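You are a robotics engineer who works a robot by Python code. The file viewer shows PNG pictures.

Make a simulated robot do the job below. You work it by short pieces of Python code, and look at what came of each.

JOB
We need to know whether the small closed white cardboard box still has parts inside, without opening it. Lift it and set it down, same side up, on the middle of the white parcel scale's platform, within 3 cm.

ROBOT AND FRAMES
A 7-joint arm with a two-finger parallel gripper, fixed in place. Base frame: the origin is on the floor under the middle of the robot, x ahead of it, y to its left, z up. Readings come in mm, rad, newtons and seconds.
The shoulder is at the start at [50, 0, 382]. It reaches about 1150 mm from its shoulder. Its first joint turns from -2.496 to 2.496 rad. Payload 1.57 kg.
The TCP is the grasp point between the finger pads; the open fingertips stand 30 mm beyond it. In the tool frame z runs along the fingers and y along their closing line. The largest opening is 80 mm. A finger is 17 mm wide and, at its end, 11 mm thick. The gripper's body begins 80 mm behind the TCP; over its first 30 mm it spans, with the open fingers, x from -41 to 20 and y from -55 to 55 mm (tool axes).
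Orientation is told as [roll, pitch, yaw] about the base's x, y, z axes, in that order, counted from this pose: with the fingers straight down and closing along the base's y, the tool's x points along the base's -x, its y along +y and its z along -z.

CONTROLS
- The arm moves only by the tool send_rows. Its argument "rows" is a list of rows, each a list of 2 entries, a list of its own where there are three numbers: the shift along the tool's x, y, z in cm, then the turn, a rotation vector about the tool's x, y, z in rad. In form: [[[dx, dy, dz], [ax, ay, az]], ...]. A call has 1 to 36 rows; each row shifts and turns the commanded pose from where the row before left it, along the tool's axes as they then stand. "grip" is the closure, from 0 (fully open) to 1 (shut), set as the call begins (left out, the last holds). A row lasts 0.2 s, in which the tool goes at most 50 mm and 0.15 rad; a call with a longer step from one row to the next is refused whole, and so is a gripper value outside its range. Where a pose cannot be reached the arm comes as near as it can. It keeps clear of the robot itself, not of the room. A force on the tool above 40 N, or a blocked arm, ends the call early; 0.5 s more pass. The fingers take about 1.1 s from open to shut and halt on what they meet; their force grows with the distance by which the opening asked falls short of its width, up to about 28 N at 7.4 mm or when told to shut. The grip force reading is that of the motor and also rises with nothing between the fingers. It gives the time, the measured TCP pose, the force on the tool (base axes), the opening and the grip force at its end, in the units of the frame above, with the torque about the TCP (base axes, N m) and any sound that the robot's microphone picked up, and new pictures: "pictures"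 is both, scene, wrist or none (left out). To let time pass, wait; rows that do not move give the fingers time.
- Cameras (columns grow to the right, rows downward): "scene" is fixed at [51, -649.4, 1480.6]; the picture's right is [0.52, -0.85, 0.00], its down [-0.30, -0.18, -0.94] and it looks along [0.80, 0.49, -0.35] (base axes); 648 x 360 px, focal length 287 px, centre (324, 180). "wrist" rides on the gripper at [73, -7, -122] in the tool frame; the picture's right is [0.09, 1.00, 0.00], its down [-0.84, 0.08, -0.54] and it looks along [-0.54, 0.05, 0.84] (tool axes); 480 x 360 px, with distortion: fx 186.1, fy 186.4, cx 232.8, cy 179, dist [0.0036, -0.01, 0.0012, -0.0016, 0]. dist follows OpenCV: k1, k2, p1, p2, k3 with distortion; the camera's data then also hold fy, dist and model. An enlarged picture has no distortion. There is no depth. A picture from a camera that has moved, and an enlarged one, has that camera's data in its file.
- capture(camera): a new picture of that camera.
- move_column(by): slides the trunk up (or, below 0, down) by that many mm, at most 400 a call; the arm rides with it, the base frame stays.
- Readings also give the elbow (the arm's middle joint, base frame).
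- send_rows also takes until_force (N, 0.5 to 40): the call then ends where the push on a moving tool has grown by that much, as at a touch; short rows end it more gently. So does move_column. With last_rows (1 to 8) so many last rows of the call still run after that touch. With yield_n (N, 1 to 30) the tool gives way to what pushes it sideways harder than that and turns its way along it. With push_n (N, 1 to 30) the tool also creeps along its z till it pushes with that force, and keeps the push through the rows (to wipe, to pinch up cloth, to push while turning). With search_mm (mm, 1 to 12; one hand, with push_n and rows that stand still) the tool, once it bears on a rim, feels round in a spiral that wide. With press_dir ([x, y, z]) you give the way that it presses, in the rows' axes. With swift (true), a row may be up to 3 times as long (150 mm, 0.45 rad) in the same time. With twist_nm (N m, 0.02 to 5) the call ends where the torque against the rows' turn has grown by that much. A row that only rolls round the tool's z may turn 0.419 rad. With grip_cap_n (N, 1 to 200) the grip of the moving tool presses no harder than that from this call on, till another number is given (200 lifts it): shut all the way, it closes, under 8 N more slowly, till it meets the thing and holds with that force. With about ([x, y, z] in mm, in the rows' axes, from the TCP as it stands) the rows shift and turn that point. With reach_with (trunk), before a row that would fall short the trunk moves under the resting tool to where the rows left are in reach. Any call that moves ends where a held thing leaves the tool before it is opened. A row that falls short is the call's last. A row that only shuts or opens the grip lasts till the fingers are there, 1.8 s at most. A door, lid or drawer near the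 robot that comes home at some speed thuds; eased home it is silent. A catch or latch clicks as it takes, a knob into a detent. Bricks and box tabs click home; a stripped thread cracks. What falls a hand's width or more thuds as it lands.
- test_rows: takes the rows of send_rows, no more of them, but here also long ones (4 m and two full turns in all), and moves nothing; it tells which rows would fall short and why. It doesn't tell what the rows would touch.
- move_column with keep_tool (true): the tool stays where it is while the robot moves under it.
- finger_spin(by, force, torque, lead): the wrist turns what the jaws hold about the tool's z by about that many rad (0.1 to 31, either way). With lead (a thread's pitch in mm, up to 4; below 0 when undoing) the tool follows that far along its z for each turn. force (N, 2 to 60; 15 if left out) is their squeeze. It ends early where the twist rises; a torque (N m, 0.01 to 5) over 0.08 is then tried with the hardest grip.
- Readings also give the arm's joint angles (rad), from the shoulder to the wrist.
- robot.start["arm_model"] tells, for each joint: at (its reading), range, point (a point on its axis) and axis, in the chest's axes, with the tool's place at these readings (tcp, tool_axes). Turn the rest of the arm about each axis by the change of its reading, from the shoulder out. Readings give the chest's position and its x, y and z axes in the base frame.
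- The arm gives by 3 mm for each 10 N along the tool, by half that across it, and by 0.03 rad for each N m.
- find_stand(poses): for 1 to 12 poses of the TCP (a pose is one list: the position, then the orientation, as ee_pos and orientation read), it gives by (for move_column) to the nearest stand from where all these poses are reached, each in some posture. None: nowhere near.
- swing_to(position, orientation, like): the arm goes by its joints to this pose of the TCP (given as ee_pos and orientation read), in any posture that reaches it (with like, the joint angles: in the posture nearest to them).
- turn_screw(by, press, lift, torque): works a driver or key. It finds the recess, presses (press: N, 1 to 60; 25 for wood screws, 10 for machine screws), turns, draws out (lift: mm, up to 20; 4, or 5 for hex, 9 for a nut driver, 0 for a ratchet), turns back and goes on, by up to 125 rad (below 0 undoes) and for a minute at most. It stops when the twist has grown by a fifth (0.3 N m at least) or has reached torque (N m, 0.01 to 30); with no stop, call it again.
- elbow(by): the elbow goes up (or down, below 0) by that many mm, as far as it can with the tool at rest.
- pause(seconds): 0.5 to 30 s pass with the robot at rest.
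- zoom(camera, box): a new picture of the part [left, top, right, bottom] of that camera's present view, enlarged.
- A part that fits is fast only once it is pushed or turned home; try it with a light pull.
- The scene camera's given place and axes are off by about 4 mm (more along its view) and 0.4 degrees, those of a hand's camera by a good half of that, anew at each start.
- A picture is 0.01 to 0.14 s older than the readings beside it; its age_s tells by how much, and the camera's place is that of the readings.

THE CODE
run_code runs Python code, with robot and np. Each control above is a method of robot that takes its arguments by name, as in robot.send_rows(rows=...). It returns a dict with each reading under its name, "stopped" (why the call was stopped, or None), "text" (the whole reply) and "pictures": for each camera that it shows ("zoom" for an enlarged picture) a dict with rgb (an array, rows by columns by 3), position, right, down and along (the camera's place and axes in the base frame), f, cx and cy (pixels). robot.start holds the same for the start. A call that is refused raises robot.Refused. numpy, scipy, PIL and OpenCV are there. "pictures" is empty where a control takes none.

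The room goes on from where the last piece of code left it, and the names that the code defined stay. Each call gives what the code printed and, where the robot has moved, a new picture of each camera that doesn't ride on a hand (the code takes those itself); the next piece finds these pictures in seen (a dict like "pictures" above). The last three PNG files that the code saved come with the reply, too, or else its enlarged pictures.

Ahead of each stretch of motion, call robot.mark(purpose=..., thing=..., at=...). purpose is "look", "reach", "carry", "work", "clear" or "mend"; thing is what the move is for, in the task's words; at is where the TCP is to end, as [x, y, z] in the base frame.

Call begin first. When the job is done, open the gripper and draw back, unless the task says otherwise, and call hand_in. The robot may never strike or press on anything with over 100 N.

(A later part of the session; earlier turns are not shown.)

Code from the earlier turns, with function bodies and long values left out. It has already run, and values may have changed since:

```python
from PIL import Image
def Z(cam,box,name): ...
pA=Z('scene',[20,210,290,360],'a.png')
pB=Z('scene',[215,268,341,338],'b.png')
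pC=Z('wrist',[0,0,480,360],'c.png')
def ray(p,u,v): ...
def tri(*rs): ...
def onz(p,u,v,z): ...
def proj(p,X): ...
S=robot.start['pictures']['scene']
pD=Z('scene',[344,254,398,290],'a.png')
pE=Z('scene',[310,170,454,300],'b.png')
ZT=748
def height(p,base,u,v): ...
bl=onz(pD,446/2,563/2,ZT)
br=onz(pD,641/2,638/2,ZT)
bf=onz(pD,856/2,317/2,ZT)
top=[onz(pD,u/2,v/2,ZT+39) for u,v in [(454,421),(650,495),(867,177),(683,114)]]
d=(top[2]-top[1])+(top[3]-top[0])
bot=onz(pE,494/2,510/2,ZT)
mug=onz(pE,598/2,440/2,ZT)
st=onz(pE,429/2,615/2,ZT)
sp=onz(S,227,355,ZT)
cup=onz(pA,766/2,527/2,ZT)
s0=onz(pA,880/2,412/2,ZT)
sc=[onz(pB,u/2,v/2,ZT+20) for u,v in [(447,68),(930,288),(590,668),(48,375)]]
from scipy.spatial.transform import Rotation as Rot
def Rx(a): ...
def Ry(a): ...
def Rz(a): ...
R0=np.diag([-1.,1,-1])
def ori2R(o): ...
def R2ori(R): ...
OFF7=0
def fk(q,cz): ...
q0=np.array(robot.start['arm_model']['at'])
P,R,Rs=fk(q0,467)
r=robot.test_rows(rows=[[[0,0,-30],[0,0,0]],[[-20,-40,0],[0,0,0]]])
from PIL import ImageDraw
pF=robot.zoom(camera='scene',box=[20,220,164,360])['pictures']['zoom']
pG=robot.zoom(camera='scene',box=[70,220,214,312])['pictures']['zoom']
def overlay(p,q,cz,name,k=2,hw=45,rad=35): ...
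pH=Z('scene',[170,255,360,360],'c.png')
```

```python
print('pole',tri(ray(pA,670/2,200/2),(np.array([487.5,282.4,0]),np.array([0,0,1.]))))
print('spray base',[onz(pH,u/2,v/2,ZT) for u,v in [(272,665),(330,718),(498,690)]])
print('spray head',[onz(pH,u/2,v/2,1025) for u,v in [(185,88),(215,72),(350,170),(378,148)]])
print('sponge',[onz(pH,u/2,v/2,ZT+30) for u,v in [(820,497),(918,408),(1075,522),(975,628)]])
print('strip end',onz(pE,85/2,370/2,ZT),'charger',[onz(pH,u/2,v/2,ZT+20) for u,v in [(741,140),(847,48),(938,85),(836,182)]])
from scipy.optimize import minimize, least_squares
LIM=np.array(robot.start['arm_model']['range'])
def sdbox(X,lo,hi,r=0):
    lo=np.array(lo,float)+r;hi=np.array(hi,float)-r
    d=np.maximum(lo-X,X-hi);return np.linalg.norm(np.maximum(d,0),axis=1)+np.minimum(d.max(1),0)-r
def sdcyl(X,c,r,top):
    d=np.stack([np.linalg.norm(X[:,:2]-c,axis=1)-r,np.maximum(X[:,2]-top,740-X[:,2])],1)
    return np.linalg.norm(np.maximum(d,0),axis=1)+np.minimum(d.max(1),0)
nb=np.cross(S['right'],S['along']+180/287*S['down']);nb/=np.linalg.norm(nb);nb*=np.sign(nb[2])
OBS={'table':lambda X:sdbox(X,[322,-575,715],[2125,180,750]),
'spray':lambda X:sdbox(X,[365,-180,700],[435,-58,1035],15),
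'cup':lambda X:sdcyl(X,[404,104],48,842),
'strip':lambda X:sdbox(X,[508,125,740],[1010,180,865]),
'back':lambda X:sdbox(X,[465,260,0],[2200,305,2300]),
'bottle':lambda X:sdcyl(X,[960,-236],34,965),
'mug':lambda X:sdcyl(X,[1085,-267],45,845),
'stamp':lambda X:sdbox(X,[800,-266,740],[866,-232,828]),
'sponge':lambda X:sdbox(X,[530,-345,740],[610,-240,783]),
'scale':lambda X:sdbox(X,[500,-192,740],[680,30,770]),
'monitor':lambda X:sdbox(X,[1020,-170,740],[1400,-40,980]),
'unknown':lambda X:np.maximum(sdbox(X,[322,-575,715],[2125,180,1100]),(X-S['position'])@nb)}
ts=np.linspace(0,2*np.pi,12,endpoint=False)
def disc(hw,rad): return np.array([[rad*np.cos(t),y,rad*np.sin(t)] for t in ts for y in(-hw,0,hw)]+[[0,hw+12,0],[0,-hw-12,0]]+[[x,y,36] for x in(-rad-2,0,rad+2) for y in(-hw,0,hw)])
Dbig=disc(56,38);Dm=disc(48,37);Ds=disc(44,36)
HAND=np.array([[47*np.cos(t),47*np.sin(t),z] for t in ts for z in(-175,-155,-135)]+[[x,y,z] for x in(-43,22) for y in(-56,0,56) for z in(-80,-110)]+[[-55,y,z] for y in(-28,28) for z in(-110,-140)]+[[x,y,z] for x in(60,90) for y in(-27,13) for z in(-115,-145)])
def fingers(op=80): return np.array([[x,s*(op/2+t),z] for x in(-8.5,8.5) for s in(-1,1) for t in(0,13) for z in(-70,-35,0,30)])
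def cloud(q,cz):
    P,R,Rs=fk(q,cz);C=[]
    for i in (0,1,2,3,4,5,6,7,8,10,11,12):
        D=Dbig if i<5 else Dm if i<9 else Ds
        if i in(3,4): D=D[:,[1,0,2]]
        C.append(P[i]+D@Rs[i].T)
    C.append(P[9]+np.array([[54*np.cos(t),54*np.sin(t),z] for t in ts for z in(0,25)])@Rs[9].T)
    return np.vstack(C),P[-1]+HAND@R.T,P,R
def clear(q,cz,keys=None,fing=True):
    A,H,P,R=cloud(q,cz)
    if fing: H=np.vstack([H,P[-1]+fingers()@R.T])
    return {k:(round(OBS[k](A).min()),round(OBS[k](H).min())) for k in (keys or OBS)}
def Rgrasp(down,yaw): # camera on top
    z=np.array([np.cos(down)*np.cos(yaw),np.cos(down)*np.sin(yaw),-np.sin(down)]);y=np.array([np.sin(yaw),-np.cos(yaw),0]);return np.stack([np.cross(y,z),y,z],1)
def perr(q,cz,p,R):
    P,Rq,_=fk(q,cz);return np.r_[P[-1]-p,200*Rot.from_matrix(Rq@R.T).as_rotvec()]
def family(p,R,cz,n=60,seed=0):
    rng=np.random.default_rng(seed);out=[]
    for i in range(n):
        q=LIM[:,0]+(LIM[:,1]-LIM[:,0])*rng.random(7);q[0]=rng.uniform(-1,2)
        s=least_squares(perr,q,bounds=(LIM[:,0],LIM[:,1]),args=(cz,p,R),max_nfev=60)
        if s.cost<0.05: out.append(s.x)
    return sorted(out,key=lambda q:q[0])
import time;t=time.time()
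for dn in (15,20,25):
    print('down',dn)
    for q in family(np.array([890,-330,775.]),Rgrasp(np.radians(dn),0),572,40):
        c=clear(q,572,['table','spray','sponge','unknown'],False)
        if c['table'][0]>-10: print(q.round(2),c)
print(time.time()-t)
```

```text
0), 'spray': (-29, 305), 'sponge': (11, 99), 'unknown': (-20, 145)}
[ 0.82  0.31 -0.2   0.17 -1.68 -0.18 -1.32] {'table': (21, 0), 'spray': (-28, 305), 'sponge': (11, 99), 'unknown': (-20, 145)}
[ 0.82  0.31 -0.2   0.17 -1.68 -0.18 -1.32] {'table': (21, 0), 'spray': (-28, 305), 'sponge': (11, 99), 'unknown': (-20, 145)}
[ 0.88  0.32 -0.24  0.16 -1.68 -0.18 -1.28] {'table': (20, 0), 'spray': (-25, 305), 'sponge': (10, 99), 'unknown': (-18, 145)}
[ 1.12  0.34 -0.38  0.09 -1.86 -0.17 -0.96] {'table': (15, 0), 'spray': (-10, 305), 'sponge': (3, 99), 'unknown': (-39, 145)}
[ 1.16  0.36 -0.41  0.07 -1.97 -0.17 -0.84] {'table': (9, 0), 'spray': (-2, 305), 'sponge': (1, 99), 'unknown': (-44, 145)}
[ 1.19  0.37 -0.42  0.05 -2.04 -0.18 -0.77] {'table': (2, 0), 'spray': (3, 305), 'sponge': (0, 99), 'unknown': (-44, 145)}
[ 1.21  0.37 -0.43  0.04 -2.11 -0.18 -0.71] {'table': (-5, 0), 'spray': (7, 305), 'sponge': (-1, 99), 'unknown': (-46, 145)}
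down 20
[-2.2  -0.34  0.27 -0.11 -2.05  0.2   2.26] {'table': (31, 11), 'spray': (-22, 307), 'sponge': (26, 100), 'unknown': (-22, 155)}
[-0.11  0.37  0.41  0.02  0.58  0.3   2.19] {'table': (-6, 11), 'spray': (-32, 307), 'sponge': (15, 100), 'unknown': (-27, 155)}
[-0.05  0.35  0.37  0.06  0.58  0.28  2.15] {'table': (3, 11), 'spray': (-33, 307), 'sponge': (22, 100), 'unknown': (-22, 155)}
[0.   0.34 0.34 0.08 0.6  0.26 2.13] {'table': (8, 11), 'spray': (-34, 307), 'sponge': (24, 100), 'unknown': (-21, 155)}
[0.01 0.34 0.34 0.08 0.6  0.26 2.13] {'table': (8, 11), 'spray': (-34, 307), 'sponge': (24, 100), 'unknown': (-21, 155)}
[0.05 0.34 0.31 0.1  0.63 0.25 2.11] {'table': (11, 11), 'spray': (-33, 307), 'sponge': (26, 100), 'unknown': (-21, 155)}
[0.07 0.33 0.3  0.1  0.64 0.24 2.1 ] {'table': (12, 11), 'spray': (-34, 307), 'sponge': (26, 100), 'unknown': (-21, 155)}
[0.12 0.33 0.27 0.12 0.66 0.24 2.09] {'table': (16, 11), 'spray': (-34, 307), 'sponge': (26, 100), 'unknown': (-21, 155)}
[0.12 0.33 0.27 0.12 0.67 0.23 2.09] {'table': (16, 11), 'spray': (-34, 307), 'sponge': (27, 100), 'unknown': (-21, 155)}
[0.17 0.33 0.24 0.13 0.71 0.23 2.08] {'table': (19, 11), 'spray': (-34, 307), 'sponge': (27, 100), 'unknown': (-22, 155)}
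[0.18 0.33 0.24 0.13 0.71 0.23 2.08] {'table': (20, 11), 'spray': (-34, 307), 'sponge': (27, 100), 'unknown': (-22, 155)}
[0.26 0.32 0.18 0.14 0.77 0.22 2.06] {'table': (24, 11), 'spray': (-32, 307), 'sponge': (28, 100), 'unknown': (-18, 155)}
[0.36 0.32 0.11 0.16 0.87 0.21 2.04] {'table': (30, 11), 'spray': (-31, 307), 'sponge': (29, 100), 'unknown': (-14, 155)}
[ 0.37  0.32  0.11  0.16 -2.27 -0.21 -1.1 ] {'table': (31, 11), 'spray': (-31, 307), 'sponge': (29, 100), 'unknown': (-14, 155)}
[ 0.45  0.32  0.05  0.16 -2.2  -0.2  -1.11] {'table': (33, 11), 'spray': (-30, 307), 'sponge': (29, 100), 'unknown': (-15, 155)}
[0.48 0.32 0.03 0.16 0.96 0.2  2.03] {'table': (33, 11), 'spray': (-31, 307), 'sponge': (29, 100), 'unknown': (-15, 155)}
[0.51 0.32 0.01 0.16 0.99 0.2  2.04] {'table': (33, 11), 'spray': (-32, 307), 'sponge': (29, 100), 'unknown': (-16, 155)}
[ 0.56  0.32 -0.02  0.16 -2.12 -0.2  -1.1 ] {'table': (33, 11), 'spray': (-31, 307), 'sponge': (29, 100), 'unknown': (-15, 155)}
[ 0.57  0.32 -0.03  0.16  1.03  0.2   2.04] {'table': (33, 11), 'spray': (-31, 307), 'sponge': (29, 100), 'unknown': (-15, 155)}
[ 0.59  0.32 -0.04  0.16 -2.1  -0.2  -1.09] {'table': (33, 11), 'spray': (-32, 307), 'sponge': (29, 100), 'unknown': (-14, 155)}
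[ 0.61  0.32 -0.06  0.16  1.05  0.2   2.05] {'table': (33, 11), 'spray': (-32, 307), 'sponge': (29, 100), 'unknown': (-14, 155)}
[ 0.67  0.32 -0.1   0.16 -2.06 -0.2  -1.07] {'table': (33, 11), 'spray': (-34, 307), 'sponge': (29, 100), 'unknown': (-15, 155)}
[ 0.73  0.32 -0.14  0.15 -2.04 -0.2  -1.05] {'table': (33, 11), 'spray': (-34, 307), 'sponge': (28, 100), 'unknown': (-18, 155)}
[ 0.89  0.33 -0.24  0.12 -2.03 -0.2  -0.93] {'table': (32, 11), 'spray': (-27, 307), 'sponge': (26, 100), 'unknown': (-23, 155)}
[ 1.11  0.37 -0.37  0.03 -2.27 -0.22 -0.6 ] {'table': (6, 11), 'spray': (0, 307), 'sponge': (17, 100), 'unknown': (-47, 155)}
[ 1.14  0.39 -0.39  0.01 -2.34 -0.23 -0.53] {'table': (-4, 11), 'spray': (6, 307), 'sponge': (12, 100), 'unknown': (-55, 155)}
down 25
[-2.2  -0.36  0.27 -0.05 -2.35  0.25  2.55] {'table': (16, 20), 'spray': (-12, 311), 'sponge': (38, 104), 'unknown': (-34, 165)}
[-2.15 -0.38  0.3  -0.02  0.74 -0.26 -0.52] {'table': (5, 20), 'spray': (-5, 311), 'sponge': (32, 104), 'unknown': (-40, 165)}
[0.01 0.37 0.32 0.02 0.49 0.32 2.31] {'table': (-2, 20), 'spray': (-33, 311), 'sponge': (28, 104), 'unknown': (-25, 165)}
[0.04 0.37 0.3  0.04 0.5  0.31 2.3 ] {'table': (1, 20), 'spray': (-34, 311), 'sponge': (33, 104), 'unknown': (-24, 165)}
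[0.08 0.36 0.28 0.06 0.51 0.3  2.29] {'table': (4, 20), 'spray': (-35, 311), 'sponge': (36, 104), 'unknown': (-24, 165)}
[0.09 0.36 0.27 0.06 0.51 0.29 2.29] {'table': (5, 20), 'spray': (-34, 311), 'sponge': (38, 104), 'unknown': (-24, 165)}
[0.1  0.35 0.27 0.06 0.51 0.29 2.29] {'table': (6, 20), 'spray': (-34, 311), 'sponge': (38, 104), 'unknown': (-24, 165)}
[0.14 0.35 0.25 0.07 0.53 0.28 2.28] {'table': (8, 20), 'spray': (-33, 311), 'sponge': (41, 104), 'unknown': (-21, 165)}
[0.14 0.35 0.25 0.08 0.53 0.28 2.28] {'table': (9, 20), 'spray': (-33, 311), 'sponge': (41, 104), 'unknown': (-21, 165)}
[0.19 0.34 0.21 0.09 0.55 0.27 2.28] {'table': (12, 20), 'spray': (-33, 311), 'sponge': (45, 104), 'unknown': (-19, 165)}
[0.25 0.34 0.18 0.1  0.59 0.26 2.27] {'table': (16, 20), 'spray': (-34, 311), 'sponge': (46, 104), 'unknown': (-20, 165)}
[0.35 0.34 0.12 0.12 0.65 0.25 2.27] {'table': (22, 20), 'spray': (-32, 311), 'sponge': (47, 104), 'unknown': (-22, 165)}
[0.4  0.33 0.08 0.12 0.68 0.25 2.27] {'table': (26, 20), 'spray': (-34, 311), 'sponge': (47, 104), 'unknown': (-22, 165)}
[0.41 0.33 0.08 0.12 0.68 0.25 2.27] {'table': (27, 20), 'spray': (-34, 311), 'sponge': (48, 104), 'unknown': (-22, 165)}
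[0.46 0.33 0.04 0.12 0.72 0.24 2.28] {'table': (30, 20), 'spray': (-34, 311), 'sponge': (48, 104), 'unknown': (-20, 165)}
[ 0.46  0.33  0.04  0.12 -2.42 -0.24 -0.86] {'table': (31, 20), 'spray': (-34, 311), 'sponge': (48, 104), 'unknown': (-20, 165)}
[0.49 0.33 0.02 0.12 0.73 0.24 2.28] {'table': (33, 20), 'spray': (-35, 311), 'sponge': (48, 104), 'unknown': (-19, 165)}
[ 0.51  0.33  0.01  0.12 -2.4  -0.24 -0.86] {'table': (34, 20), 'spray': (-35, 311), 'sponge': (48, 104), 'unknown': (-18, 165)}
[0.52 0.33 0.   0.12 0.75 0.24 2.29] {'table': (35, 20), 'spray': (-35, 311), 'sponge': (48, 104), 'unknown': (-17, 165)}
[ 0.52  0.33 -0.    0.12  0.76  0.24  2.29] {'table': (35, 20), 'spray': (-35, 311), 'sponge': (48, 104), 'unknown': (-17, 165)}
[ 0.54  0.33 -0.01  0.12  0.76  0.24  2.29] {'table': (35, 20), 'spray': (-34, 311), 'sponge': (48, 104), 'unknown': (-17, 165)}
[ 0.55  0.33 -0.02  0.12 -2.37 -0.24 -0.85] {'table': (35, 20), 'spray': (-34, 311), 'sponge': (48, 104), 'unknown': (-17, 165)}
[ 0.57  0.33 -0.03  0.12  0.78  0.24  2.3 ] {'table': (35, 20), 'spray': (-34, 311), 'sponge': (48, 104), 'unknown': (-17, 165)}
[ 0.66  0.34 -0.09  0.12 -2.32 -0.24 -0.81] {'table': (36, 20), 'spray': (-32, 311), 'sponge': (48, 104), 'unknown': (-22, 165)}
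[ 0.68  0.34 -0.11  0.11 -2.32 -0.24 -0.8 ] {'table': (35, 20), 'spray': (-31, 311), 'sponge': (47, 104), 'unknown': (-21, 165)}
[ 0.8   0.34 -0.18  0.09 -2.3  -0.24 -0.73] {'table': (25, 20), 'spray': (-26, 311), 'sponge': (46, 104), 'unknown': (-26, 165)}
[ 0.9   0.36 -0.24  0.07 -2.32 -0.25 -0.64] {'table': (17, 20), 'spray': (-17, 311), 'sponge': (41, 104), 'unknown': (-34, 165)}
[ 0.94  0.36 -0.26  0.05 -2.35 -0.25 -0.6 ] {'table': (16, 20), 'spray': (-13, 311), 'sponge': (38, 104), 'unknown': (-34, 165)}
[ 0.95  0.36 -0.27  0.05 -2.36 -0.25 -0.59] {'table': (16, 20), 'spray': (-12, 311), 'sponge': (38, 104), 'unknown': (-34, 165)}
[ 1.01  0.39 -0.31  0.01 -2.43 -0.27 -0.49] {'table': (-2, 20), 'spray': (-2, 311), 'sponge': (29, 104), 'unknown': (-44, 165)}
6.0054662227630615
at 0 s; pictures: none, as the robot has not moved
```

```python
print('pole',tri(ray(pA,670/2,200/2),(np.array([487.5,282.4,0]),np.array([0,0,1.]))))
print('spray base',[onz(pH,u/2,v/2,ZT) for u,v in [(272,665),(330,718),(498,690)]])
print('spray head',[onz(pH,u/2,v/2,1025) for u,v in [(185,88),(215,72),(350,170),(378,148)]])
print('sponge',[onz(pH,u/2,v/2,ZT+30) for u,v in [(820,497),(918,408),(1075,522),(975,628)]])
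print('strip end',onz(pE,85/2,370/2,ZT),'charger',[onz(pH,u/2,v/2,ZT+20) for u,v in [(741,140),(847,48),(938,85),(836,182)]])
print('edge',onz(pH,0,655/2,ZT),onz(pH,80/2,719/2,ZT),onz(pA,583/2,568/2,ZT))
def best(p,R,cz,qi,keys=('table','spray','sponge','cup'),w=None):
    def cons(x):
        A,H,P,Rq=cloud(x[:7],cz);out=[]
        for k in keys:
            d=OBS[k](A);out+= [m.min()-100*x[7]*(w or {}).get(k,1) for m in np.array_split(d,13)]
        return np.array(out)/100
    s=minimize(lambda x:-x[7],np.r_[qi,0],method='SLSQP',bounds=[(a+.02,b-.02) for a,b in LIM]+[(-1,1)],constraints=[{'type':'eq','fun':lambda x:perr(x[:7],cz,p,R)/100},{'type':'ineq','fun':cons}],options={'maxiter':80})
    return s.x[:7],s.x[7]*100,np.abs(perr(s.x[:7],cz,p,R)).max()
for x in (870,885):
  for dn in (15,20,25,30):
    for yw in (0,10,20):
        q,c,e=best(np.array([x,-330,776.]),Rgrasp(np.radians(dn),np.radians(yw)),574,[1.11,0.37,-0.37,0.03,-2.27,-0.22,-0.6])
        print(x,dn,yw,q.round(2),round(c,1),round(e,1))
print('left')
for yw in (0,-20,-35):
    q,c,e=best(np.array([870,-330,776.]),Rgrasp(np.radians(20),np.radians(yw)),574,[-0.11,0.37,0.41,0.02,0.58,0.3,2.19]);print(yw,q.round(2),round(c,1),round(e,1))
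pI=Z('scene',[180,262,270,360],'a.png');pJ=Z('scene',[190,310,270,360],'b.png')
```

```text
pole (array([481.7, 285. , 893.2]), [6.4, 6.4])
spray base [array([380.9, -71.2, 748. ]), array([ 377.8, -110.4,  748. ]), array([ 421.6, -158.4,  748. ])]
spray head [array([ 391.5,  -67.9, 1025. ]), array([ 403.2,  -69.2, 1025. ]), array([ 393.1, -155.3, 1025. ]), array([ 406. , -154.4, 1025. ])]
sponge [array([ 543.6, -229.3,  778. ]), array([ 605.6, -237.1,  778. ]), array([ 590.3, -329.5,  778. ]), array([ 526. , -321.3,  778. ])]
strip end [951.1 148.9 748. ] charger [array([715.5, -40. , 768. ]), array([811.9, -39.8, 768. ]), array([ 811.7, -105.2,  768. ]), array([ 715.8, -105.3,  768. ])]
edge [325.   28.1 748. ] [325.2 -25.9 748. ] [323.2 173.4 748. ]
870 15 0 [ 1.31  0.34 -0.48  0.06 -1.85 -0.17 -0.87] 2.6 0.0
870 15 10 [ 1.2   0.38 -0.38  0.05 -1.84 -0.24 -1.05] 2.4 0.0
870 15 20 [ 0.85  0.39 -0.12  0.07 -1.86 -0.34 -1.26] 6.0 0.0
870 20 0 [ 1.26  0.36 -0.45  0.03 -2.17 -0.21 -0.6 ] 9.3 0.0
870 20 10 [ 1.06  0.36 -0.29  0.07 -1.96 -0.27 -0.99] 16.3 0.0
870 20 20 [ 0.79  0.41 -0.09  0.02 -2.05 -0.37 -1.08] -5.8 0.0
870 25 0 [ 1.17  0.37 -0.4   0.01 -2.37 -0.26 -0.47] 8.8 0.0
870 25 10 [ 0.97  0.38 -0.24  0.04 -2.18 -0.31 -0.83] 13.2 0.0
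870 25 20 [ 0.59  0.45  0.04 -0.06 -2.24 -0.45 -0.9 ] -12.9 1.6
870 30 0 [ 1.05  0.38 -0.32 -0.01 -2.5  -0.32 -0.41] 2.3 0.0
870 30 10 [ 0.79  0.39 -0.13  0.02 -2.36 -0.36 -0.76] 0.2 0.0
870 30 20 [ 0.59  0.45  0.03 -0.07 -2.37 -0.46 -0.82] -16.8 20.5
885 15 0 [ 1.21  0.35 -0.43  0.06 -1.96 -0.17 -0.83] 1.9 0.0
885 15 10 [ 1.08  0.39 -0.31  0.05 -1.89 -0.25 -1.05] 1.6 0.0
885 15 20 [ 0.72  0.42 -0.04  0.03 -1.97 -0.36 -1.18] -11.6 0.0
885 20 0 [ 1.16  0.37 -0.4   0.03 -2.27 -0.22 -0.58] 4.8 0.0
885 20 10 [ 0.94  0.38 -0.23  0.05 -2.06 -0.28 -0.96] 9.7 0.0
885 20 20 [ 0.59  0.46  0.04 -0.06 -2.16 -0.42 -0.95] -17.4 2.8
885 25 0 [ 1.05  0.38 -0.33  0.01 -2.42 -0.27 -0.48] 0.1 0.0
885 25 10 [ 0.85  0.4  -0.17  0.01 -2.27 -0.33 -0.79] -0.9 0.0
885 25 20 [ 0.59  0.46  0.03 -0.06 -2.28 -0.44 -0.87] -17.4 14.6
885 30 0 [ 0.92  0.4  -0.25 -0.02 -2.56 -0.33 -0.42] -5.6 0.0
885 30 10 [ 0.6   0.43 -0.01 -0.05 -2.46 -0.41 -0.69] -18.9 0.0
885 30 20 [ 0.56  0.45  0.03 -0.06 -2.35 -0.43 -0.82] -24.9 14.6
left
0 [-0.24  0.36  0.49  0.01  0.53  0.32  2.15] -29.7 0.0
-20 [-0.44  0.29  0.52  0.07 -0.18  0.16  2.71] -32.1 0.0
-35 [-0.64  0.44  0.59 -0.09 -0.12  0.25  2.98] -22.4 16.0
at 0 s; pictures: a.png, b.png
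```

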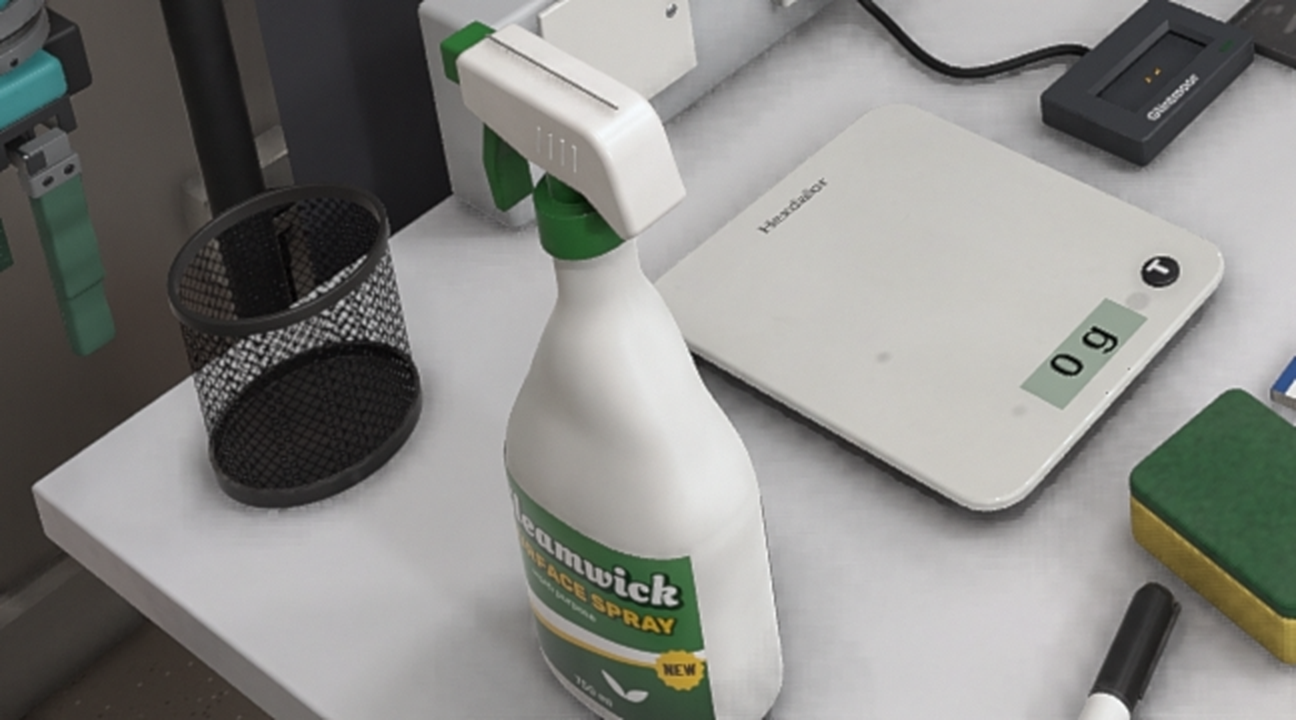

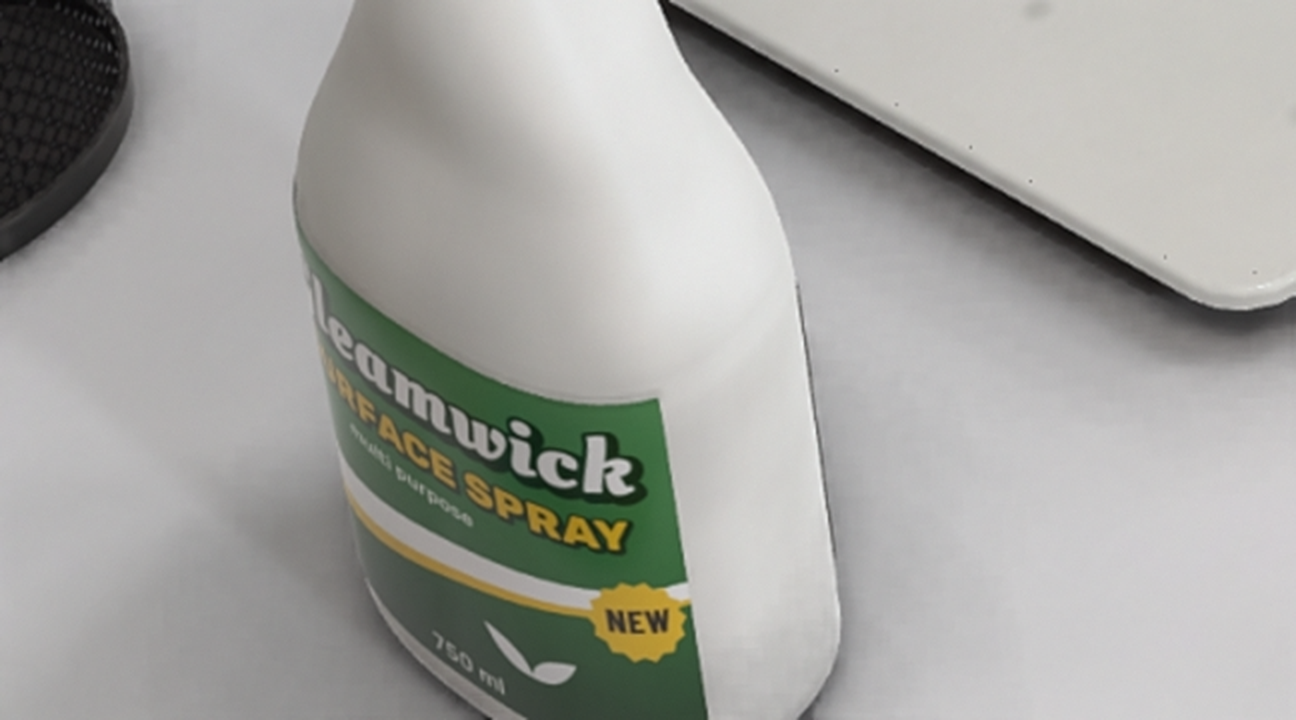

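```python
def sdrr(X,c,h,r,top,yaw=0):
    Y=(X[:,:2]-c)@Rz(yaw)[:2,:2]
    d=np.abs(Y)-(np.array(h)-r);d2=np.linalg.norm(np.maximum(d,0),axis=1)+np.minimum(d.max(1),0)-r
    d=np.stack([d2,np.maximum(X[:,2]-top,740-X[:,2])],1)
    return np.linalg.norm(np.maximum(d,0),axis=1)+np.minimum(d.max(1),0)
OBS['spray']=lambda X:sdrr(X,[400,-117],[31,54],24,1035)
OBS['sponge']=lambda X:sdrr(X,[566,-279],[33,48],6,782,-0.16)
OBS['back']=lambda X:np.minimum(sdcyl(X,[485,285],18,2300),sdbox(X,[520,250,0],[2200,300,2300]))
CZ=573
def seg(qa,qb,cz=None,keys=None,n=15,extra=None):
    cz=cz or CZ;out={};T=[]
    for t in np.linspace(0,1,n):
        q=np.array(qa)*(1-t)+np.array(qb)*t;A,H,P,R=cloud(q,cz);T.append(P[-1])
        X=np.vstack([A,H,P[-1]+fingers()@R.T]+([P[-1]+extra@R.T] if extra is not None else []))
        for k in keys or OBS: out.setdefault(k,[]).append(OBS[k](X).min())
    T=np.array(T);d=T[-1]-T[0];d/=np.linalg.norm(d)
    dev=np.linalg.norm(np.cross(T-T[0],d),axis=1)
    return {k:np.array(v) for k,v in out.items()},dev,T
def show(qa,qb,**kw):
    o,dev,T=seg(qa,qb,n=40,**kw);print({k:round(v.min()) for k,v in o.items()},'dev',round(dev.max()),'end',T[-1].round(),'zmin',T[:,2].min().round())
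Rg=Rgrasp(np.radians(21),np.radians(8))
qg,c,e=best(np.array([880,-334,776.]),Rg,CZ,[0.94,0.38,-0.23,0.05,1.08,0.28,2.18]);print(qg.round(3),c,clear(qg,CZ))
qp,c,e=best(np.array([815,-343,835.]),Rg,CZ,qg);print(qp.round(3),c,clear(qp,CZ))
def cons(q):
    o1,d1,T1=seg(q0,q,keys=['spray','cup','table','unknown','back','strip']);o2,d2,T2=seg(q,qp,keys=['spray','table'])
    return np.r_[o1['spray']-55,o1['cup']-50,o1['unknown']-30,o1['back'][1:]-22,o1['strip']-40,o2['spray']-38,o2['table']-35,170-d1,170-d2]/100
def cost(q):
    T1=seg(q0,q,keys=['cup'],n=8)[2];T2=seg(q,qp,keys=['cup'],n=8)[2]
    P,R,_=fk(q,CZ)
    return (np.linalg.norm(np.diff(T1,axis=0),axis=1).sum()+np.linalg.norm(np.diff(T2,axis=0),axis=1).sum())/1000+2*max(0,R[2,2]+0.8)**2+0.05*(q[6]-1.9)**2
s=minimize(cost,[0.8,0.08,-0.1,0.12,0.5,0.55,1.9],method='SLSQP',bounds=[(a+.02,b-.02) for a,b in LIM],constraints=[{'type':'ineq','fun':cons}],options={'maxiter':60})
q1=s.x;print(q1.round(3),s.fun,s.message);show(q0,q1);show(q1,qp)
P,R,_=fk(q1,CZ);print(P.round(),R.round(2),'cam',P[-1]+R@[73,-7,-122],R@[-0.54,0.05,0.84])
```

```text
[ 0.956  0.365 -0.238  0.069  1.082  0.27   2.2  ] 18.22881373141395 {'table': (18, 7), 'spray': (18, 319), 'cup': (221, 468), 'strip': (335, 402), 'back': (438, 527), 'bottle': (220, 36), 'mug': (320, 136), 'stamp': (98, 16), 'sponge': (31, 110), 'scale': (78, 128), 'monitor': (335, 158), 'unknown': (-44, 143)}
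[ 1.324  0.318 -0.398  0.039  1.238  0.299  2.317] 50.02426733493481 {'table': (50, 66), 'spray': (50, 270), 'cup': (256, 443), 'strip': (369, 411), 'back': (452, 536), 'bottle': (282, 98), 'mug': (396, 202), 'stamp': (179, 21), 'sponge': (85, 88), 'scale': (140, 126), 'monitor': (399, 216), 'unknown': (-31, 131)}
[ 1.032  0.131 -0.006  0.056  0.87   0.538  2.982] 1.6042872742688703 Positive directional derivative for linesearch
{'table': 100, 'spray': 66, 'cup': 86, 'strip': 3, 'back': -24, 'bottle': 289, 'mug': 442, 'stamp': 268, 'sponge': 278, 'scale': 161, 'monitor': 343, 'unknown': 78} dev 152 end [ 523. -308. 1162.] zmin 844.0
{'table': 50, 'spray': 50, 'cup': 245, 'strip': 369, 'back': 436, 'bottle': 98, 'mug': 202, 'stamp': 21, 'sponge': 85, 'scale': 126, 'monitor': 216, 'unknown': -31} dev 42 end [ 815. -343.  835.] zmin 835.0
[[ 5.000e+01  1.000e+00  5.730e+02]
 [ 5.500e+01 -7.000e+00  6.440e+02]
 [ 6.500e+01 -2.300e+01  7.140e+02]
 [ 7.900e+01 -4.600e+01  7.800e+02]
 [ 9.300e+01 -7.000e+01  8.470e+02]
 [ 1.080e+02 -9.300e+01  9.130e+02]
 [ 1.250e+02 -1.190e+02  9.780e+02]
 [ 1.440e+02 -1.490e+02  1.041e+03]
 [ 1.640e+02 -1.810e+02  1.102e+03]
 [ 1.870e+02 -2.170e+02  1.161e+03]
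 [ 2.060e+02 -2.470e+02  1.212e+03]
 [ 2.590e+02 -2.800e+02  1.248e+03]
 [ 3.280e+02 -3.000e+02  1.252e+03]
 [ 3.820e+02 -3.020e+02  1.227e+03]
 [ 5.230e+02 -3.080e+02  1.162e+03]] [[ 0.38 -0.18  0.91]
 [-0.35 -0.94 -0.04]
 [ 0.86 -0.3  -0.42]] cam [ 441.45765007 -322.45166242 1277.8109941 ] [ 0.54788199  0.1119424  -0.82885115]
at 0 s; pictures: none, as the robot has not moved
```

```python
np.set_printoptions(suppress=True,linewidth=150)
print(clear(q0,467),clear(q0,CZ))
def cons(q):
    o1,d1,T1=seg(q0,q,keys=['spray','cup','unknown','back','strip'],n=21);o2,d2,T2=seg(q,qp,keys=['spray','table'],n=11)
    L=(np.linalg.norm(np.diff(T1,axis=0),axis=1).sum()+np.linalg.norm(np.diff(T2,axis=0),axis=1).sum())
    return np.r_[o1['spray']-55,o1['cup']-50,o1['unknown']-30,3*(o1['back'][1:]-22),o1['strip']-40,o2['spray']-40,o2['table']-35,185-d1,185-d2],L
def res(q):
    c,L=cons(q);return np.r_[np.minimum(c,0),(L-1200)/40,3*(q[6]-1.9)]
t=time.time()
for qi in ([0.9,-0.1,-0.1,0.15,0.5,0.6,1.5],[1.3,0.0,-0.1,0.12,0.5,0.6,1.9],[0.5,-0.1,0.1,0.15,0.2,0.6,1.0]):
    s=least_squares(res,qi,bounds=(LIM[:,0]+.02,LIM[:,1]-.02),max_nfev=30,diff_step=1e-4)
    q1=s.x;print(q1.round(3),s.cost,cons(q1)[1]);show(q0,q1);show(q1,qp)
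    P,R,_=fk(q1,CZ);print('z',R[:,2].round(2),'cam',(P[-1]+R@[73,-7,-122]).round(),(R@[-0.54,0.05,0.84]).round(2),time.time()-t)
```

```text
{'table': (137, 97), 'spray': (223, 336), 'cup': (134, 122), 'strip': (146, 110), 'back': (22, 10), 'bottle': (701, 687), 'mug': (810, 789), 'stamp': (642, 615), 'sponge': (449, 511), 'scale': (298, 253), 'monitor': (662, 651), 'unknown': (92, 152)} {'table': (161, 116), 'spray': (223, 336), 'cup': (180, 125), 'strip': (209, 125), 'back': (22, 10), 'bottle': (707, 687), 'mug': (828, 793), 'stamp': (669, 622), 'sponge': (449, 521), 'scale': (329, 264), 'monitor': (663, 651), 'unknown': (117, 216)}
[ 0.898 -0.1   -0.1    0.15   0.501  0.6    1.5  ] 21400.51618138238 1226.1447541722016
{'table': 108, 'spray': 38, 'cup': 57, 'strip': 54, 'back': -14, 'bottle': 501, 'mug': 642, 'stamp': 464, 'sponge': 348, 'scale': 183, 'monitor': 512, 'unknown': 113} dev 95 end [ 364.  -57. 1184.] zmin 844.0
{'table': 50, 'spray': -13, 'cup': 202, 'strip': 319, 'back': 250, 'bottle': 98, 'mug': 202, 'stamp': 13, 'sponge': 85, 'scale': 126, 'monitor': 216, 'unknown': -31} dev 77 end [ 815. -343.  835.] zmin 835.0
z [ 0.74 -0.4  -0.54] cam [ 301.   58. 1238.] [ 0.42 -0.83 -0.37] 1.7867794036865234
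[ 1.437 -0.089  0.016  0.167  0.942  0.489  0.625] 15445.830538300092 1600.0986557266879
{'table': 105, 'spray': 50, 'cup': 61, 'strip': 25, 'back': -15, 'bottle': 457, 'mug': 600, 'stamp': 398, 'sponge': 306, 'scale': 167, 'monitor': 472, 'unknown': 109} dev 170 end [ 311. -171. 1314.] zmin 844.0
{'table': 50, 'spray': 50, 'cup': 251, 'strip': 369, 'back': 390, 'bottle': 98, 'mug': 202, 'stamp': 21, 'sponge': 85, 'scale': 126, 'monitor': 216, 'unknown': -31} dev 149 end [ 815. -343.  835.] zmin 835.0
z [ 0.88 -0.46 -0.11] cam [ 225.  -63. 1281.] [ 0.58 -0.77  0.25] 5.028418779373169
[ 1.224 -0.399 -0.03   0.626  2.779  0.661  0.254] 1122.796716648697 1703.3021441946257
{'table': 106, 'spray': 153, 'cup': 98, 'strip': 115, 'back': 8, 'bottle': 646, 'mug': 784, 'stamp': 599, 'sponge': 449, 'scale': 259, 'monitor': 635, 'unknown': 115} dev 60 end [  93.  251. 1267.] zmin 844.0
{'table': 50, 'spray': 21, 'cup': 214, 'strip': 341, 'back': 185, 'bottle': 98, 'mug': 202, 'stamp': 21, 'sponge': 85, 'scale': 126, 'monitor': 216, 'unknown': -31} dev 187 end [ 815. -343.  835.] zmin 835.0
z [0.15 0.68 0.72] cam [  36.  217. 1141.] [0.41 0.21 0.89] 8.060896396636963
at 0 s; pictures: none, as the robot has not moved
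```

```python
for v,(ua,ub) in {100:(628,675),300:(672,716)}.items():
    a=ray(pA,ua/2,v/2)[1];b=ray(pA,ub/2,v/2)[1]
    print([ (S['position']+d*(285-S['position'][1])/d[1]).round() for d in(a,b)])
for u,v in [(322,478),(392,478),(420,250),(436,250)]:
    o,d=ray(pC,u/2,v/2);print((o+d*(478-o[0])/d[0]).round())
OBS['back']=lambda X:np.minimum(sdcyl(X,[479,285],17,2300),sdbox(X,[500,255,0],[2200,305,2300]))
def wcam(p,R):
    return {'position':p+R@[73,-7,-122],'right':R@[0.0908,0.9959,0],'down':R@[-0.837,0.0764,-0.5419],'along':R@[-0.5396,0.0491,0.8405],'f':186.1,'cx':232.8,'cy':179}
qa=np.array([-0.47,-0.02,-0.13,0.19,0.30,0.64,0.85])
for qa in ([-0.47,-0.02,-0.13,0.19,0.30,0.66,0.8],[-0.40,-0.06,-0.14,0.22,0.33,0.66,0.8],[-0.35,-0.09,-0.14,0.23,0.33,0.66,0.9]):
    show(q0,qa);print(seg(q0,qa,keys=['back'])[0]['back'].round())
    for q1 in ([1.1,0.10,-0.05,0.07,0.75,0.62,2.75],[1.15,0.06,-0.08,0.1,0.75,0.60,2.7]):
        show(qa,q1)
for q1 in ([1.1,0.10,-0.05,0.07,0.75,0.62,2.75],[1.15,0.06,-0.08,0.1,0.75,0.60,2.7]):
    show(q1,qp);P,R,_=fk(q1,CZ);c=wcam(P[-1],R);print(R.round(2),[proj(c,X).round() for X in([400,-117,750],[325,-300,750],[917,-330,770],[591,-81,770],[400,-500,750])])
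```

```text
[array([463., 285., 984.]), array([493., 285., 969.])]
[array([460., 285., 817.]), array([490., 285., 796.])]
[478. 268. 753.]
[478. 301. 750.]
[478. 273. 327.]
[478. 298. 318.]
{'table': 116, 'spray': 223, 'cup': 119, 'strip': 125, 'back': 7, 'bottle': 687, 'mug': 793, 'stamp': 622, 'sponge': 449, 'scale': 264, 'monitor': 651, 'unknown': 117} dev 9 end [ 308.  287. 1009.] zmin 844.0
[  7.  11.  18.  26.  35.  45.  55.  66.  78.  87.  96. 106. 117. 128. 140.]
{'table': 183, 'spray': 53, 'cup': 137, 'strip': 133, 'back': 16, 'bottle': 372, 'mug': 525, 'stamp': 337, 'sponge': 279, 'scale': 231, 'monitor': 440, 'unknown': 99} dev 128 end [ 481. -283. 1098.] zmin 1009.0
{'table': 194, 'spray': 56, 'cup': 137, 'strip': 139, 'back': 22, 'bottle': 391, 'mug': 545, 'stamp': 356, 'sponge': 287, 'scale': 234, 'monitor': 456, 'unknown': 111} dev 119 end [ 470. -263. 1107.] zmin 1009.0
{'table': 116, 'spray': 223, 'cup': 108, 'strip': 125, 'back': 7, 'bottle': 687, 'mug': 793, 'stamp': 622, 'sponge': 449, 'scale': 264, 'monitor': 651, 'unknown': 116} dev 12 end [ 286.  252. 1007.] zmin 844.0
[  7.  11.  20.  31.  43.  56.  64.  73.  84.  96. 109. 122. 134. 143. 152.]
{'table': 187, 'spray': 54, 'cup': 136, 'strip': 145, 'back': 47, 'bottle': 381, 'mug': 534, 'stamp': 345, 'sponge': 281, 'scale': 235, 'monitor': 454, 'unknown': 99} dev 128 end [ 481. -283. 1098.] zmin 1007.0
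{'table': 195, 'spray': 57, 'cup': 136, 'strip': 151, 'back': 53, 'bottle': 400, 'mug': 553, 'stamp': 363, 'sponge': 288, 'scale': 237, 'monitor': 470, 'unknown': 112} dev 118 end [ 470. -263. 1107.] zmin 1007.0
{'table': 116, 'spray': 223, 'cup': 102, 'strip': 125, 'back': 7, 'bottle': 687, 'mug': 793, 'stamp': 622, 'sponge': 449, 'scale': 263, 'monitor': 651, 'unknown': 117} dev 17 end [ 268.  225. 1021.] zmin 844.0
[  7.  11.  22.  36.  48.  56.  66.  79.  93. 105. 117. 127. 137. 148. 160.]
{'table': 188, 'spray': 61, 'cup': 148, 'strip': 162, 'back': 72, 'bottle': 390, 'mug': 543, 'stamp': 354, 'sponge': 284, 'scale': 246, 'monitor': 466, 'unknown': 101} dev 127 end [ 481. -283. 1098.] zmin 1021.0
{'table': 195, 'spray': 55, 'cup': 148, 'strip': 166, 'back': 78, 'bottle': 409, 'mug': 562, 'stamp': 372, 'sponge': 291, 'scale': 248, 'monitor': 482, 'unknown': 113} dev 117 end [ 470. -263. 1107.] zmin 1021.0
{'table': 50, 'spray': 45, 'cup': 243, 'strip': 367, 'back': 433, 'bottle': 98, 'mug': 202, 'stamp': 21, 'sponge': 85, 'scale': 126, 'monitor': 216, 'unknown': -31} dev 39 end [ 815. -343.  835.] zmin 835.0
[[ 0.67 -0.15  0.72]
 [-0.12 -0.99 -0.09]
 [ 0.73 -0.03 -0.68]] [array([162., 250.]), array([240., 276.]), array([231.,  64.]), array([145., 173.]), array([315., 235.])]
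{'table': 50, 'spray': 37, 'cup': 239, 'strip': 364, 'back': 425, 'bottle': 98, 'mug': 202, 'stamp': 21, 'sponge': 85, 'scale': 126, 'monitor': 216, 'unknown': -31} dev 45 end [ 815. -343.  835.] zmin 835.0
[[ 0.68 -0.18  0.71]
 [-0.08 -0.98 -0.18]
 [ 0.73  0.06 -0.68]] [array([158., 246.]), array([236., 267.]), array([222.,  62.]), array([138., 169.]), array([305., 226.])]
at 0 s; pictures: none, as the robot has not moved
```

```python
def st(r):
    global qn,CZ,pn,Rn
    qn=np.array(r['joint angles']);CZ=r['chest position'][2];pn=np.array(r['ee_pos'],float);Rn=ori2R(r['orientation'])
    print(r['text']);print('model tcp err',(fk(qn,CZ)[0][-1]-pn).round(1))
def swing(q):
    P,R,_=fk(q,CZ);r=robot.swing_to(position=P[-1].tolist(),orientation=R2ori(R).tolist(),like=list(map(float,q)));st(r);print('dq',(qn-q).round(3));return r
qa=np.array([-0.35,-0.09,-0.14,0.23,0.33,0.66,0.9]);q1=np.array([1.12,0.09,-0.05,0.07,0.75,0.62,2.75])
robot.mark(purpose='reach',thing='small closed white cardboard box',at=fk(q1,573)[0][-1].round().tolist())
r=robot.move_column(by=107);st(r)
if not r['stopped']:
    r=swing(qa)
    o,dev,T=seg(qn,q1,n=40);show(qn,q1)
    if not r['stopped'] and np.abs(qn-qa).max()<0.05 and min(v.min() for v in o.values())>50:
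        r=swing(q1)
        W1=robot.capture(camera='wrist')['pictures']['wrist'];Image.fromarray(W1['rgb']).resize((1440,1080),Image.LANCZOS).save('a.png')
```

```text
clock: 1.9
ee_pos: [407.1, 329.8, 841.9]
orientation: [-0.001, 0.001, 0.0]
wrist_force: [-1.0, -0.2, 0.5]
ft_torque: [-0.03, 0.0, 0.03]
opening: 80.0
grip_force: 0.1
joint angles: [-0.475, 0.117, -0.129, 0.183, 0.272, 0.679, 0.689]
elbow: [224.1, 176.6, 1072.2]
trunk travel left (down, up): [-209.0, 1.0]
chest position: [-0.2, 0.2, 574.5]
chest axes: [[1.0, 0.0, -0.001], [0.0, 1.0, -0.0024], [0.001, 0.0024, 1.0]]
model tcp err [-1.  -0.7  2.4]
Traceback (most recent call last):
  File "code13", line 11, in <module>
    r=swing(qa)
  File "code13", line 6, in swing
    P,R,_=fk(q,CZ);r=robot.swing_to(position=P[-1].tolist(),orientation=R2ori(R).tolist(),like=list(map(float,q)));st(r);print('dq',(qn-q).round(3));return r
                     ~~~~~~~~~~~~~~^^^^^^^^^^^^^^^^^^^^^^^^^^^^^^^^^^^^^^^^^^^^^^^^^^^^^^^^^^^^^^^^^^^^^^^^^^^^^^^
Refused: it found no way there; nothing moved
at 2 s; pictures: scene
```

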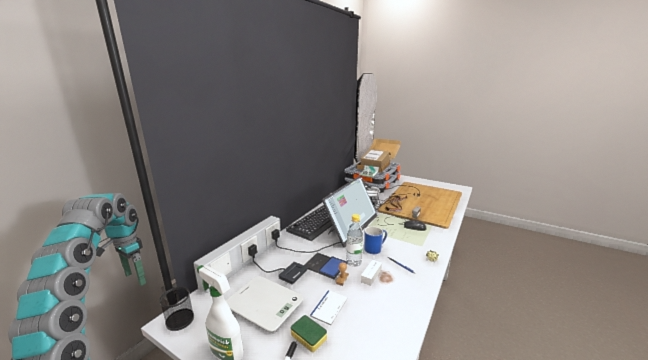

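```python
def mkrows(poses,p0=None,R0_=None):
    p=pn.copy() if p0 is None else np.array(p0,float);R=Rn.copy() if R0_ is None else R0_;rows=[]
    for p2,R2 in poses:
        rows.append([(R.T@(p2-p)/10).tolist(),Rot.from_matrix(R.T@R2).as_rotvec().tolist()]);p,R=np.array(p2,float),R2
    return rows
def jposes(qa,qb,n):
    out=[]
    for t in np.linspace(0,1,n+1)[1:]:
        P,R,_=fk(qa*(1-t)+qb*t,CZ);out.append((P[-1],R))
    return out
print(robot.test_rows(rows=mkrows(jposes(qn,qa,8)))['text'])
print(robot.test_rows(rows=mkrows(jposes(qn,qa,8)+jposes(qa,q1,20)))['text'])
for q in (qa,q1,qp,qg):
    P,R,_=fk(q,CZ);print(P[-1].round(),R2ori(R).round(3),robot.find_stand(poses=[P[-1].tolist()+R2ori(R).tolist()])['text'])
```

```text
every row is in reach
every row is in reach
[ 268.  225. 1023.] [ 0.345 -0.343 -0.407] by: 0.0
[ 470. -279. 1112.] [-0.003  0.836  2.967] by: 0.0
[ 815. -343.  837.] [ 0.     1.204 -3.002] by: 0.0
[ 880. -334.  777.] [-0.     1.204 -3.002] by: 0.0
at 2 s; pictures: scene
```

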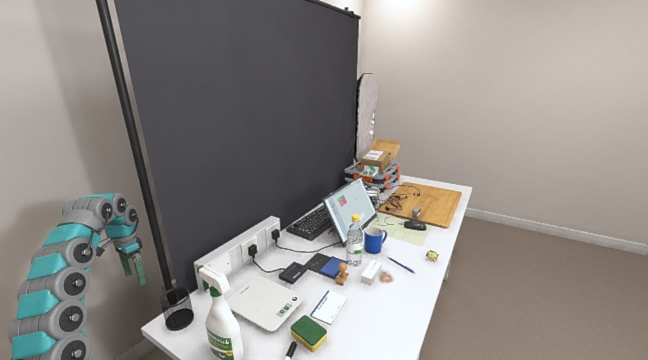

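```python
def jac(q):
    P,R,_=fk(q,CZ);J=np.zeros((6,7))
    for i in range(7):
        d=np.zeros(7);d[i]=1e-5;J[:,i]=perr(q+d,CZ,P[-1],R)/1e-5
    return J
def track(q,poses,W=np.ones(7),sub=6):
    q=q.copy();out=[];P,R,_=fk(q,CZ);p=P[-1]
    for p2,R2 in poses:
        rv=Rot.from_matrix(R.T@R2).as_rotvec()
        for t in np.linspace(0,1,sub+1)[1:]:
            pt=p+(p2-p)*t;Rt=R@Rot.from_rotvec(rv*t).as_matrix()
            for it in range(3):
                J=jac(q)*W;q=np.clip(q-W*(J.T@np.linalg.solve(J@J.T+4*np.eye(6),perr(q,CZ,pt,Rt))),LIM[:,0],LIM[:,1])
        p,R=p2,R2;out.append(q.copy())
    return out
qa=np.array([-0.35,-0.08,-0.14,0.23,0.33,0.63,0.95])
show(qn,qa);show(qa,q1)
ps=jposes(qn,qa,9);qs=track(qn,ps);print('pred',qs[-1].round(3),[min(min(v) for v in clear(q,CZ).values()) for q in qs])
qstart=qn.copy();LOG=[(qstart,ps)]
r=robot.send_rows(rows=mkrows(ps));st(r)
```

```text
{'table': 116, 'spray': 223, 'cup': 105, 'strip': 125, 'back': 7, 'bottle': 687, 'mug': 793, 'stamp': 622, 'sponge': 450, 'scale': 264, 'monitor': 651, 'unknown': 117} dev 15 end [ 294.  239. 1029.] zmin 844.0
{'table': 190, 'spray': 67, 'cup': 153, 'strip': 164, 'back': 57, 'bottle': 399, 'mug': 554, 'stamp': 366, 'sponge': 297, 'scale': 253, 'monitor': 470, 'unknown': 107} dev 120 end [ 470. -279. 1112.] zmin 1029.0
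pred [-0.399 -0.077 -0.132  0.231  0.286  0.628  0.973] [15, 33, 47, 59, 78, 94, 106, 118, 132]
clock: 5.9
ee_pos: [293.7, 240.1, 1032.8]
orientation: [0.416, -0.351, -0.468]
wrist_force: [-0.4, -0.4, -0.3]
ft_torque: [0.02, -0.01, -0.02]
opening: 80.0
grip_force: 0.0
joint angles: [-1.031, -0.054, -0.01, 0.229, -0.288, 0.641, 1.262]
elbow: [51.5, 13.9, 1134.6]
joints allow a turn about the tool's z of: [0.0, -4.538]
trunk travel left (down, up): [-209.0, 1.0]
chest position: [-1.7, 0.6, 573.1]
chest axes: [[1.0, 0.0, 0.0003], [0.0, 1.0, -0.0014], [-0.0003, 0.0014, 1.0]]
model tcp err [ 0.1 -0.2 -3. ]
at 6 s; pictures: scene
```

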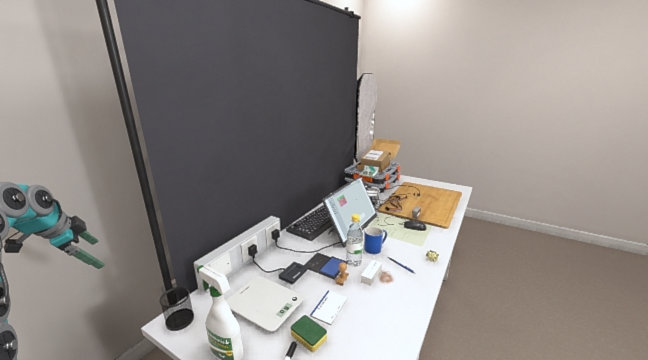

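```python
show(qn,q1)
for a in (0.05,0.2,1.0,1.7,-1.0):
    print(a,robot.test_rows(rows=[[[0,0,0],[0,0,a]]])['text'])
print(robot.test_rows(rows=mkrows(jposes(qn,q1,22)))['text'])
# self-motion family at the present pose
def selfmotion(q,steps=40,h=0.06):
    P,R,_=fk(q,CZ);p=P[-1];out=[]
    for sg in(-1,1):
        x=q.copy();n0=np.linalg.svd(jac(x))[2][-1];n0=n0*np.sign(n0[0])*sg;L=[]
        for i in range(steps):
            n=np.linalg.svd(jac(x))[2][-1];n*=np.sign(n@n0);n0=n;x=x+h*n
            for it in range(3): x=x-np.linalg.pinv(jac(x))@perr(x,CZ,p,R)
            if (x<LIM[:,0]).any() or (x>LIM[:,1]).any(): break
            L.append(x.copy())
        out.append(L)
    return out[0][::-1]+[q]+out[1]
mid=LIM.mean(1);half=(LIM[:,1]-LIM[:,0])/2
for q in selfmotion(qn,8,0.15):
    J=jac(q);print(q.round(3),'elb',fk(q,CZ)[0][8].round(),'cent',(((q-mid)/half)**2).sum().round(3),'d0',np.linalg.norm(q-q0).round(2),'man',round(np.sqrt(np.linalg.det(J@J.T))/1e15,2))
```

```text
{'table': 187, 'spray': 66, 'cup': 148, 'strip': 158, 'back': 60, 'bottle': 395, 'mug': 549, 'stamp': 360, 'sponge': 293, 'scale': 248, 'monitor': 467, 'unknown': 107} dev 121 end [ 470. -279. 1111.] zmin 1030.0
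0.05 every row is in reach
0.2 every row is in reach
1.0 every row is in reach
1.7 every row is in reach
-1.0 every row is in reach
every row is in reach
[-1.454 -0.065  0.073  0.23  -0.664  0.67   1.44 ] elb [  93.   -3. 1130.] cent 1.742 d0 1.59 man 27.28
[-1.347 -0.06   0.053  0.23  -0.571  0.661  1.397] elb [  83.    1. 1131.] cent 1.626 d0 1.44 man 27.78
[-1.241 -0.057  0.033  0.23  -0.477  0.653  1.353] elb [  72.    6. 1132.] cent 1.524 d0 1.3 man 28.19
[-1.136 -0.055  0.011  0.229 -0.382  0.646  1.308] elb [  63.   11. 1133.] cent 1.436 d0 1.15 man 28.49
[-1.031 -0.054 -0.01   0.229 -0.288  0.641  1.262] elb [  53.   18. 1133.] cent 1.362 d0 1.01 man 28.69
[-0.927 -0.054 -0.032  0.228 -0.193  0.637  1.216] elb [  44.   25. 1132.] cent 1.301 d0 0.87 man 28.78
[-0.822 -0.055 -0.053  0.227 -0.099  0.634  1.169] elb [  36.   32. 1132.] cent 1.253 d0 0.74 man 28.76
[-0.718 -0.058 -0.074  0.226 -0.004  0.633  1.122] elb [  29.   41. 1130.] cent 1.219 d0 0.61 man 28.64
[-0.614 -0.061 -0.094  0.225  0.091  0.633  1.075] elb [  22.   49. 1129.] cent 1.198 d0 0.5 man 28.43
[-0.509 -0.066 -0.113  0.224  0.185  0.634  1.028] elb [  15.   59. 1127.] cent 1.189 d0 0.41 man 28.13
[-0.404 -0.072 -0.131  0.222  0.279  0.637  0.98 ] elb [  10.   68. 1125.] cent 1.193 d0 0.36 man 27.76
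[-0.298 -0.078 -0.147  0.221  0.373  0.641  0.933] elb [   5.   78. 1122.] cent 1.209 d0 0.37 man 27.32
[-0.192 -0.086 -0.161  0.22   0.466  0.646  0.886] elb [   1.   89. 1120.] cent 1.235 d0 0.44 man 26.83
at 6 s; pictures: scene
```

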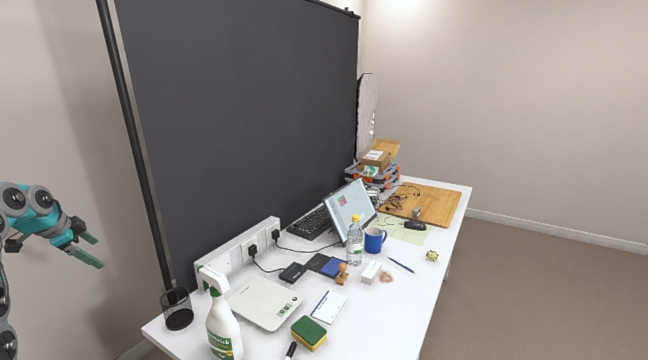

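```python
r=swing(q1)
W1=robot.capture(camera='wrist')['pictures']['wrist'];Image.fromarray(W1['rgb']).resize((1440,1080),Image.LANCZOS).save('a.png')
```

```text
clock: 13.5
ee_pos: [469.8, -279.8, 1111.2]
orientation: [0.009, 0.834, 2.973]
wrist_force: [0.8, 0.4, 0.4]
ft_torque: [0.03, 0.01, -0.01]
opening: 80.0
grip_force: 0.1
joint angles: [0.188, 0.068, 0.178, 0.052, -0.176, 0.62, 2.766]
elbow: [148.1, -133.1, 1116.6]
trunk travel left (down, up): [-212.0, -3.0]
chest position: [0.4, -0.5, 577.3]
chest axes: [[1.0, 0.0, -0.0005], [0.0, 1.0, 0.0001], [0.0005, -0.0001, 1.0]]
model tcp err [-1.7  3.   1.5]
dq [-0.932 -0.022  0.228 -0.018 -0.926  0.     0.016]
at 14 s; pictures: scene, a.png
```

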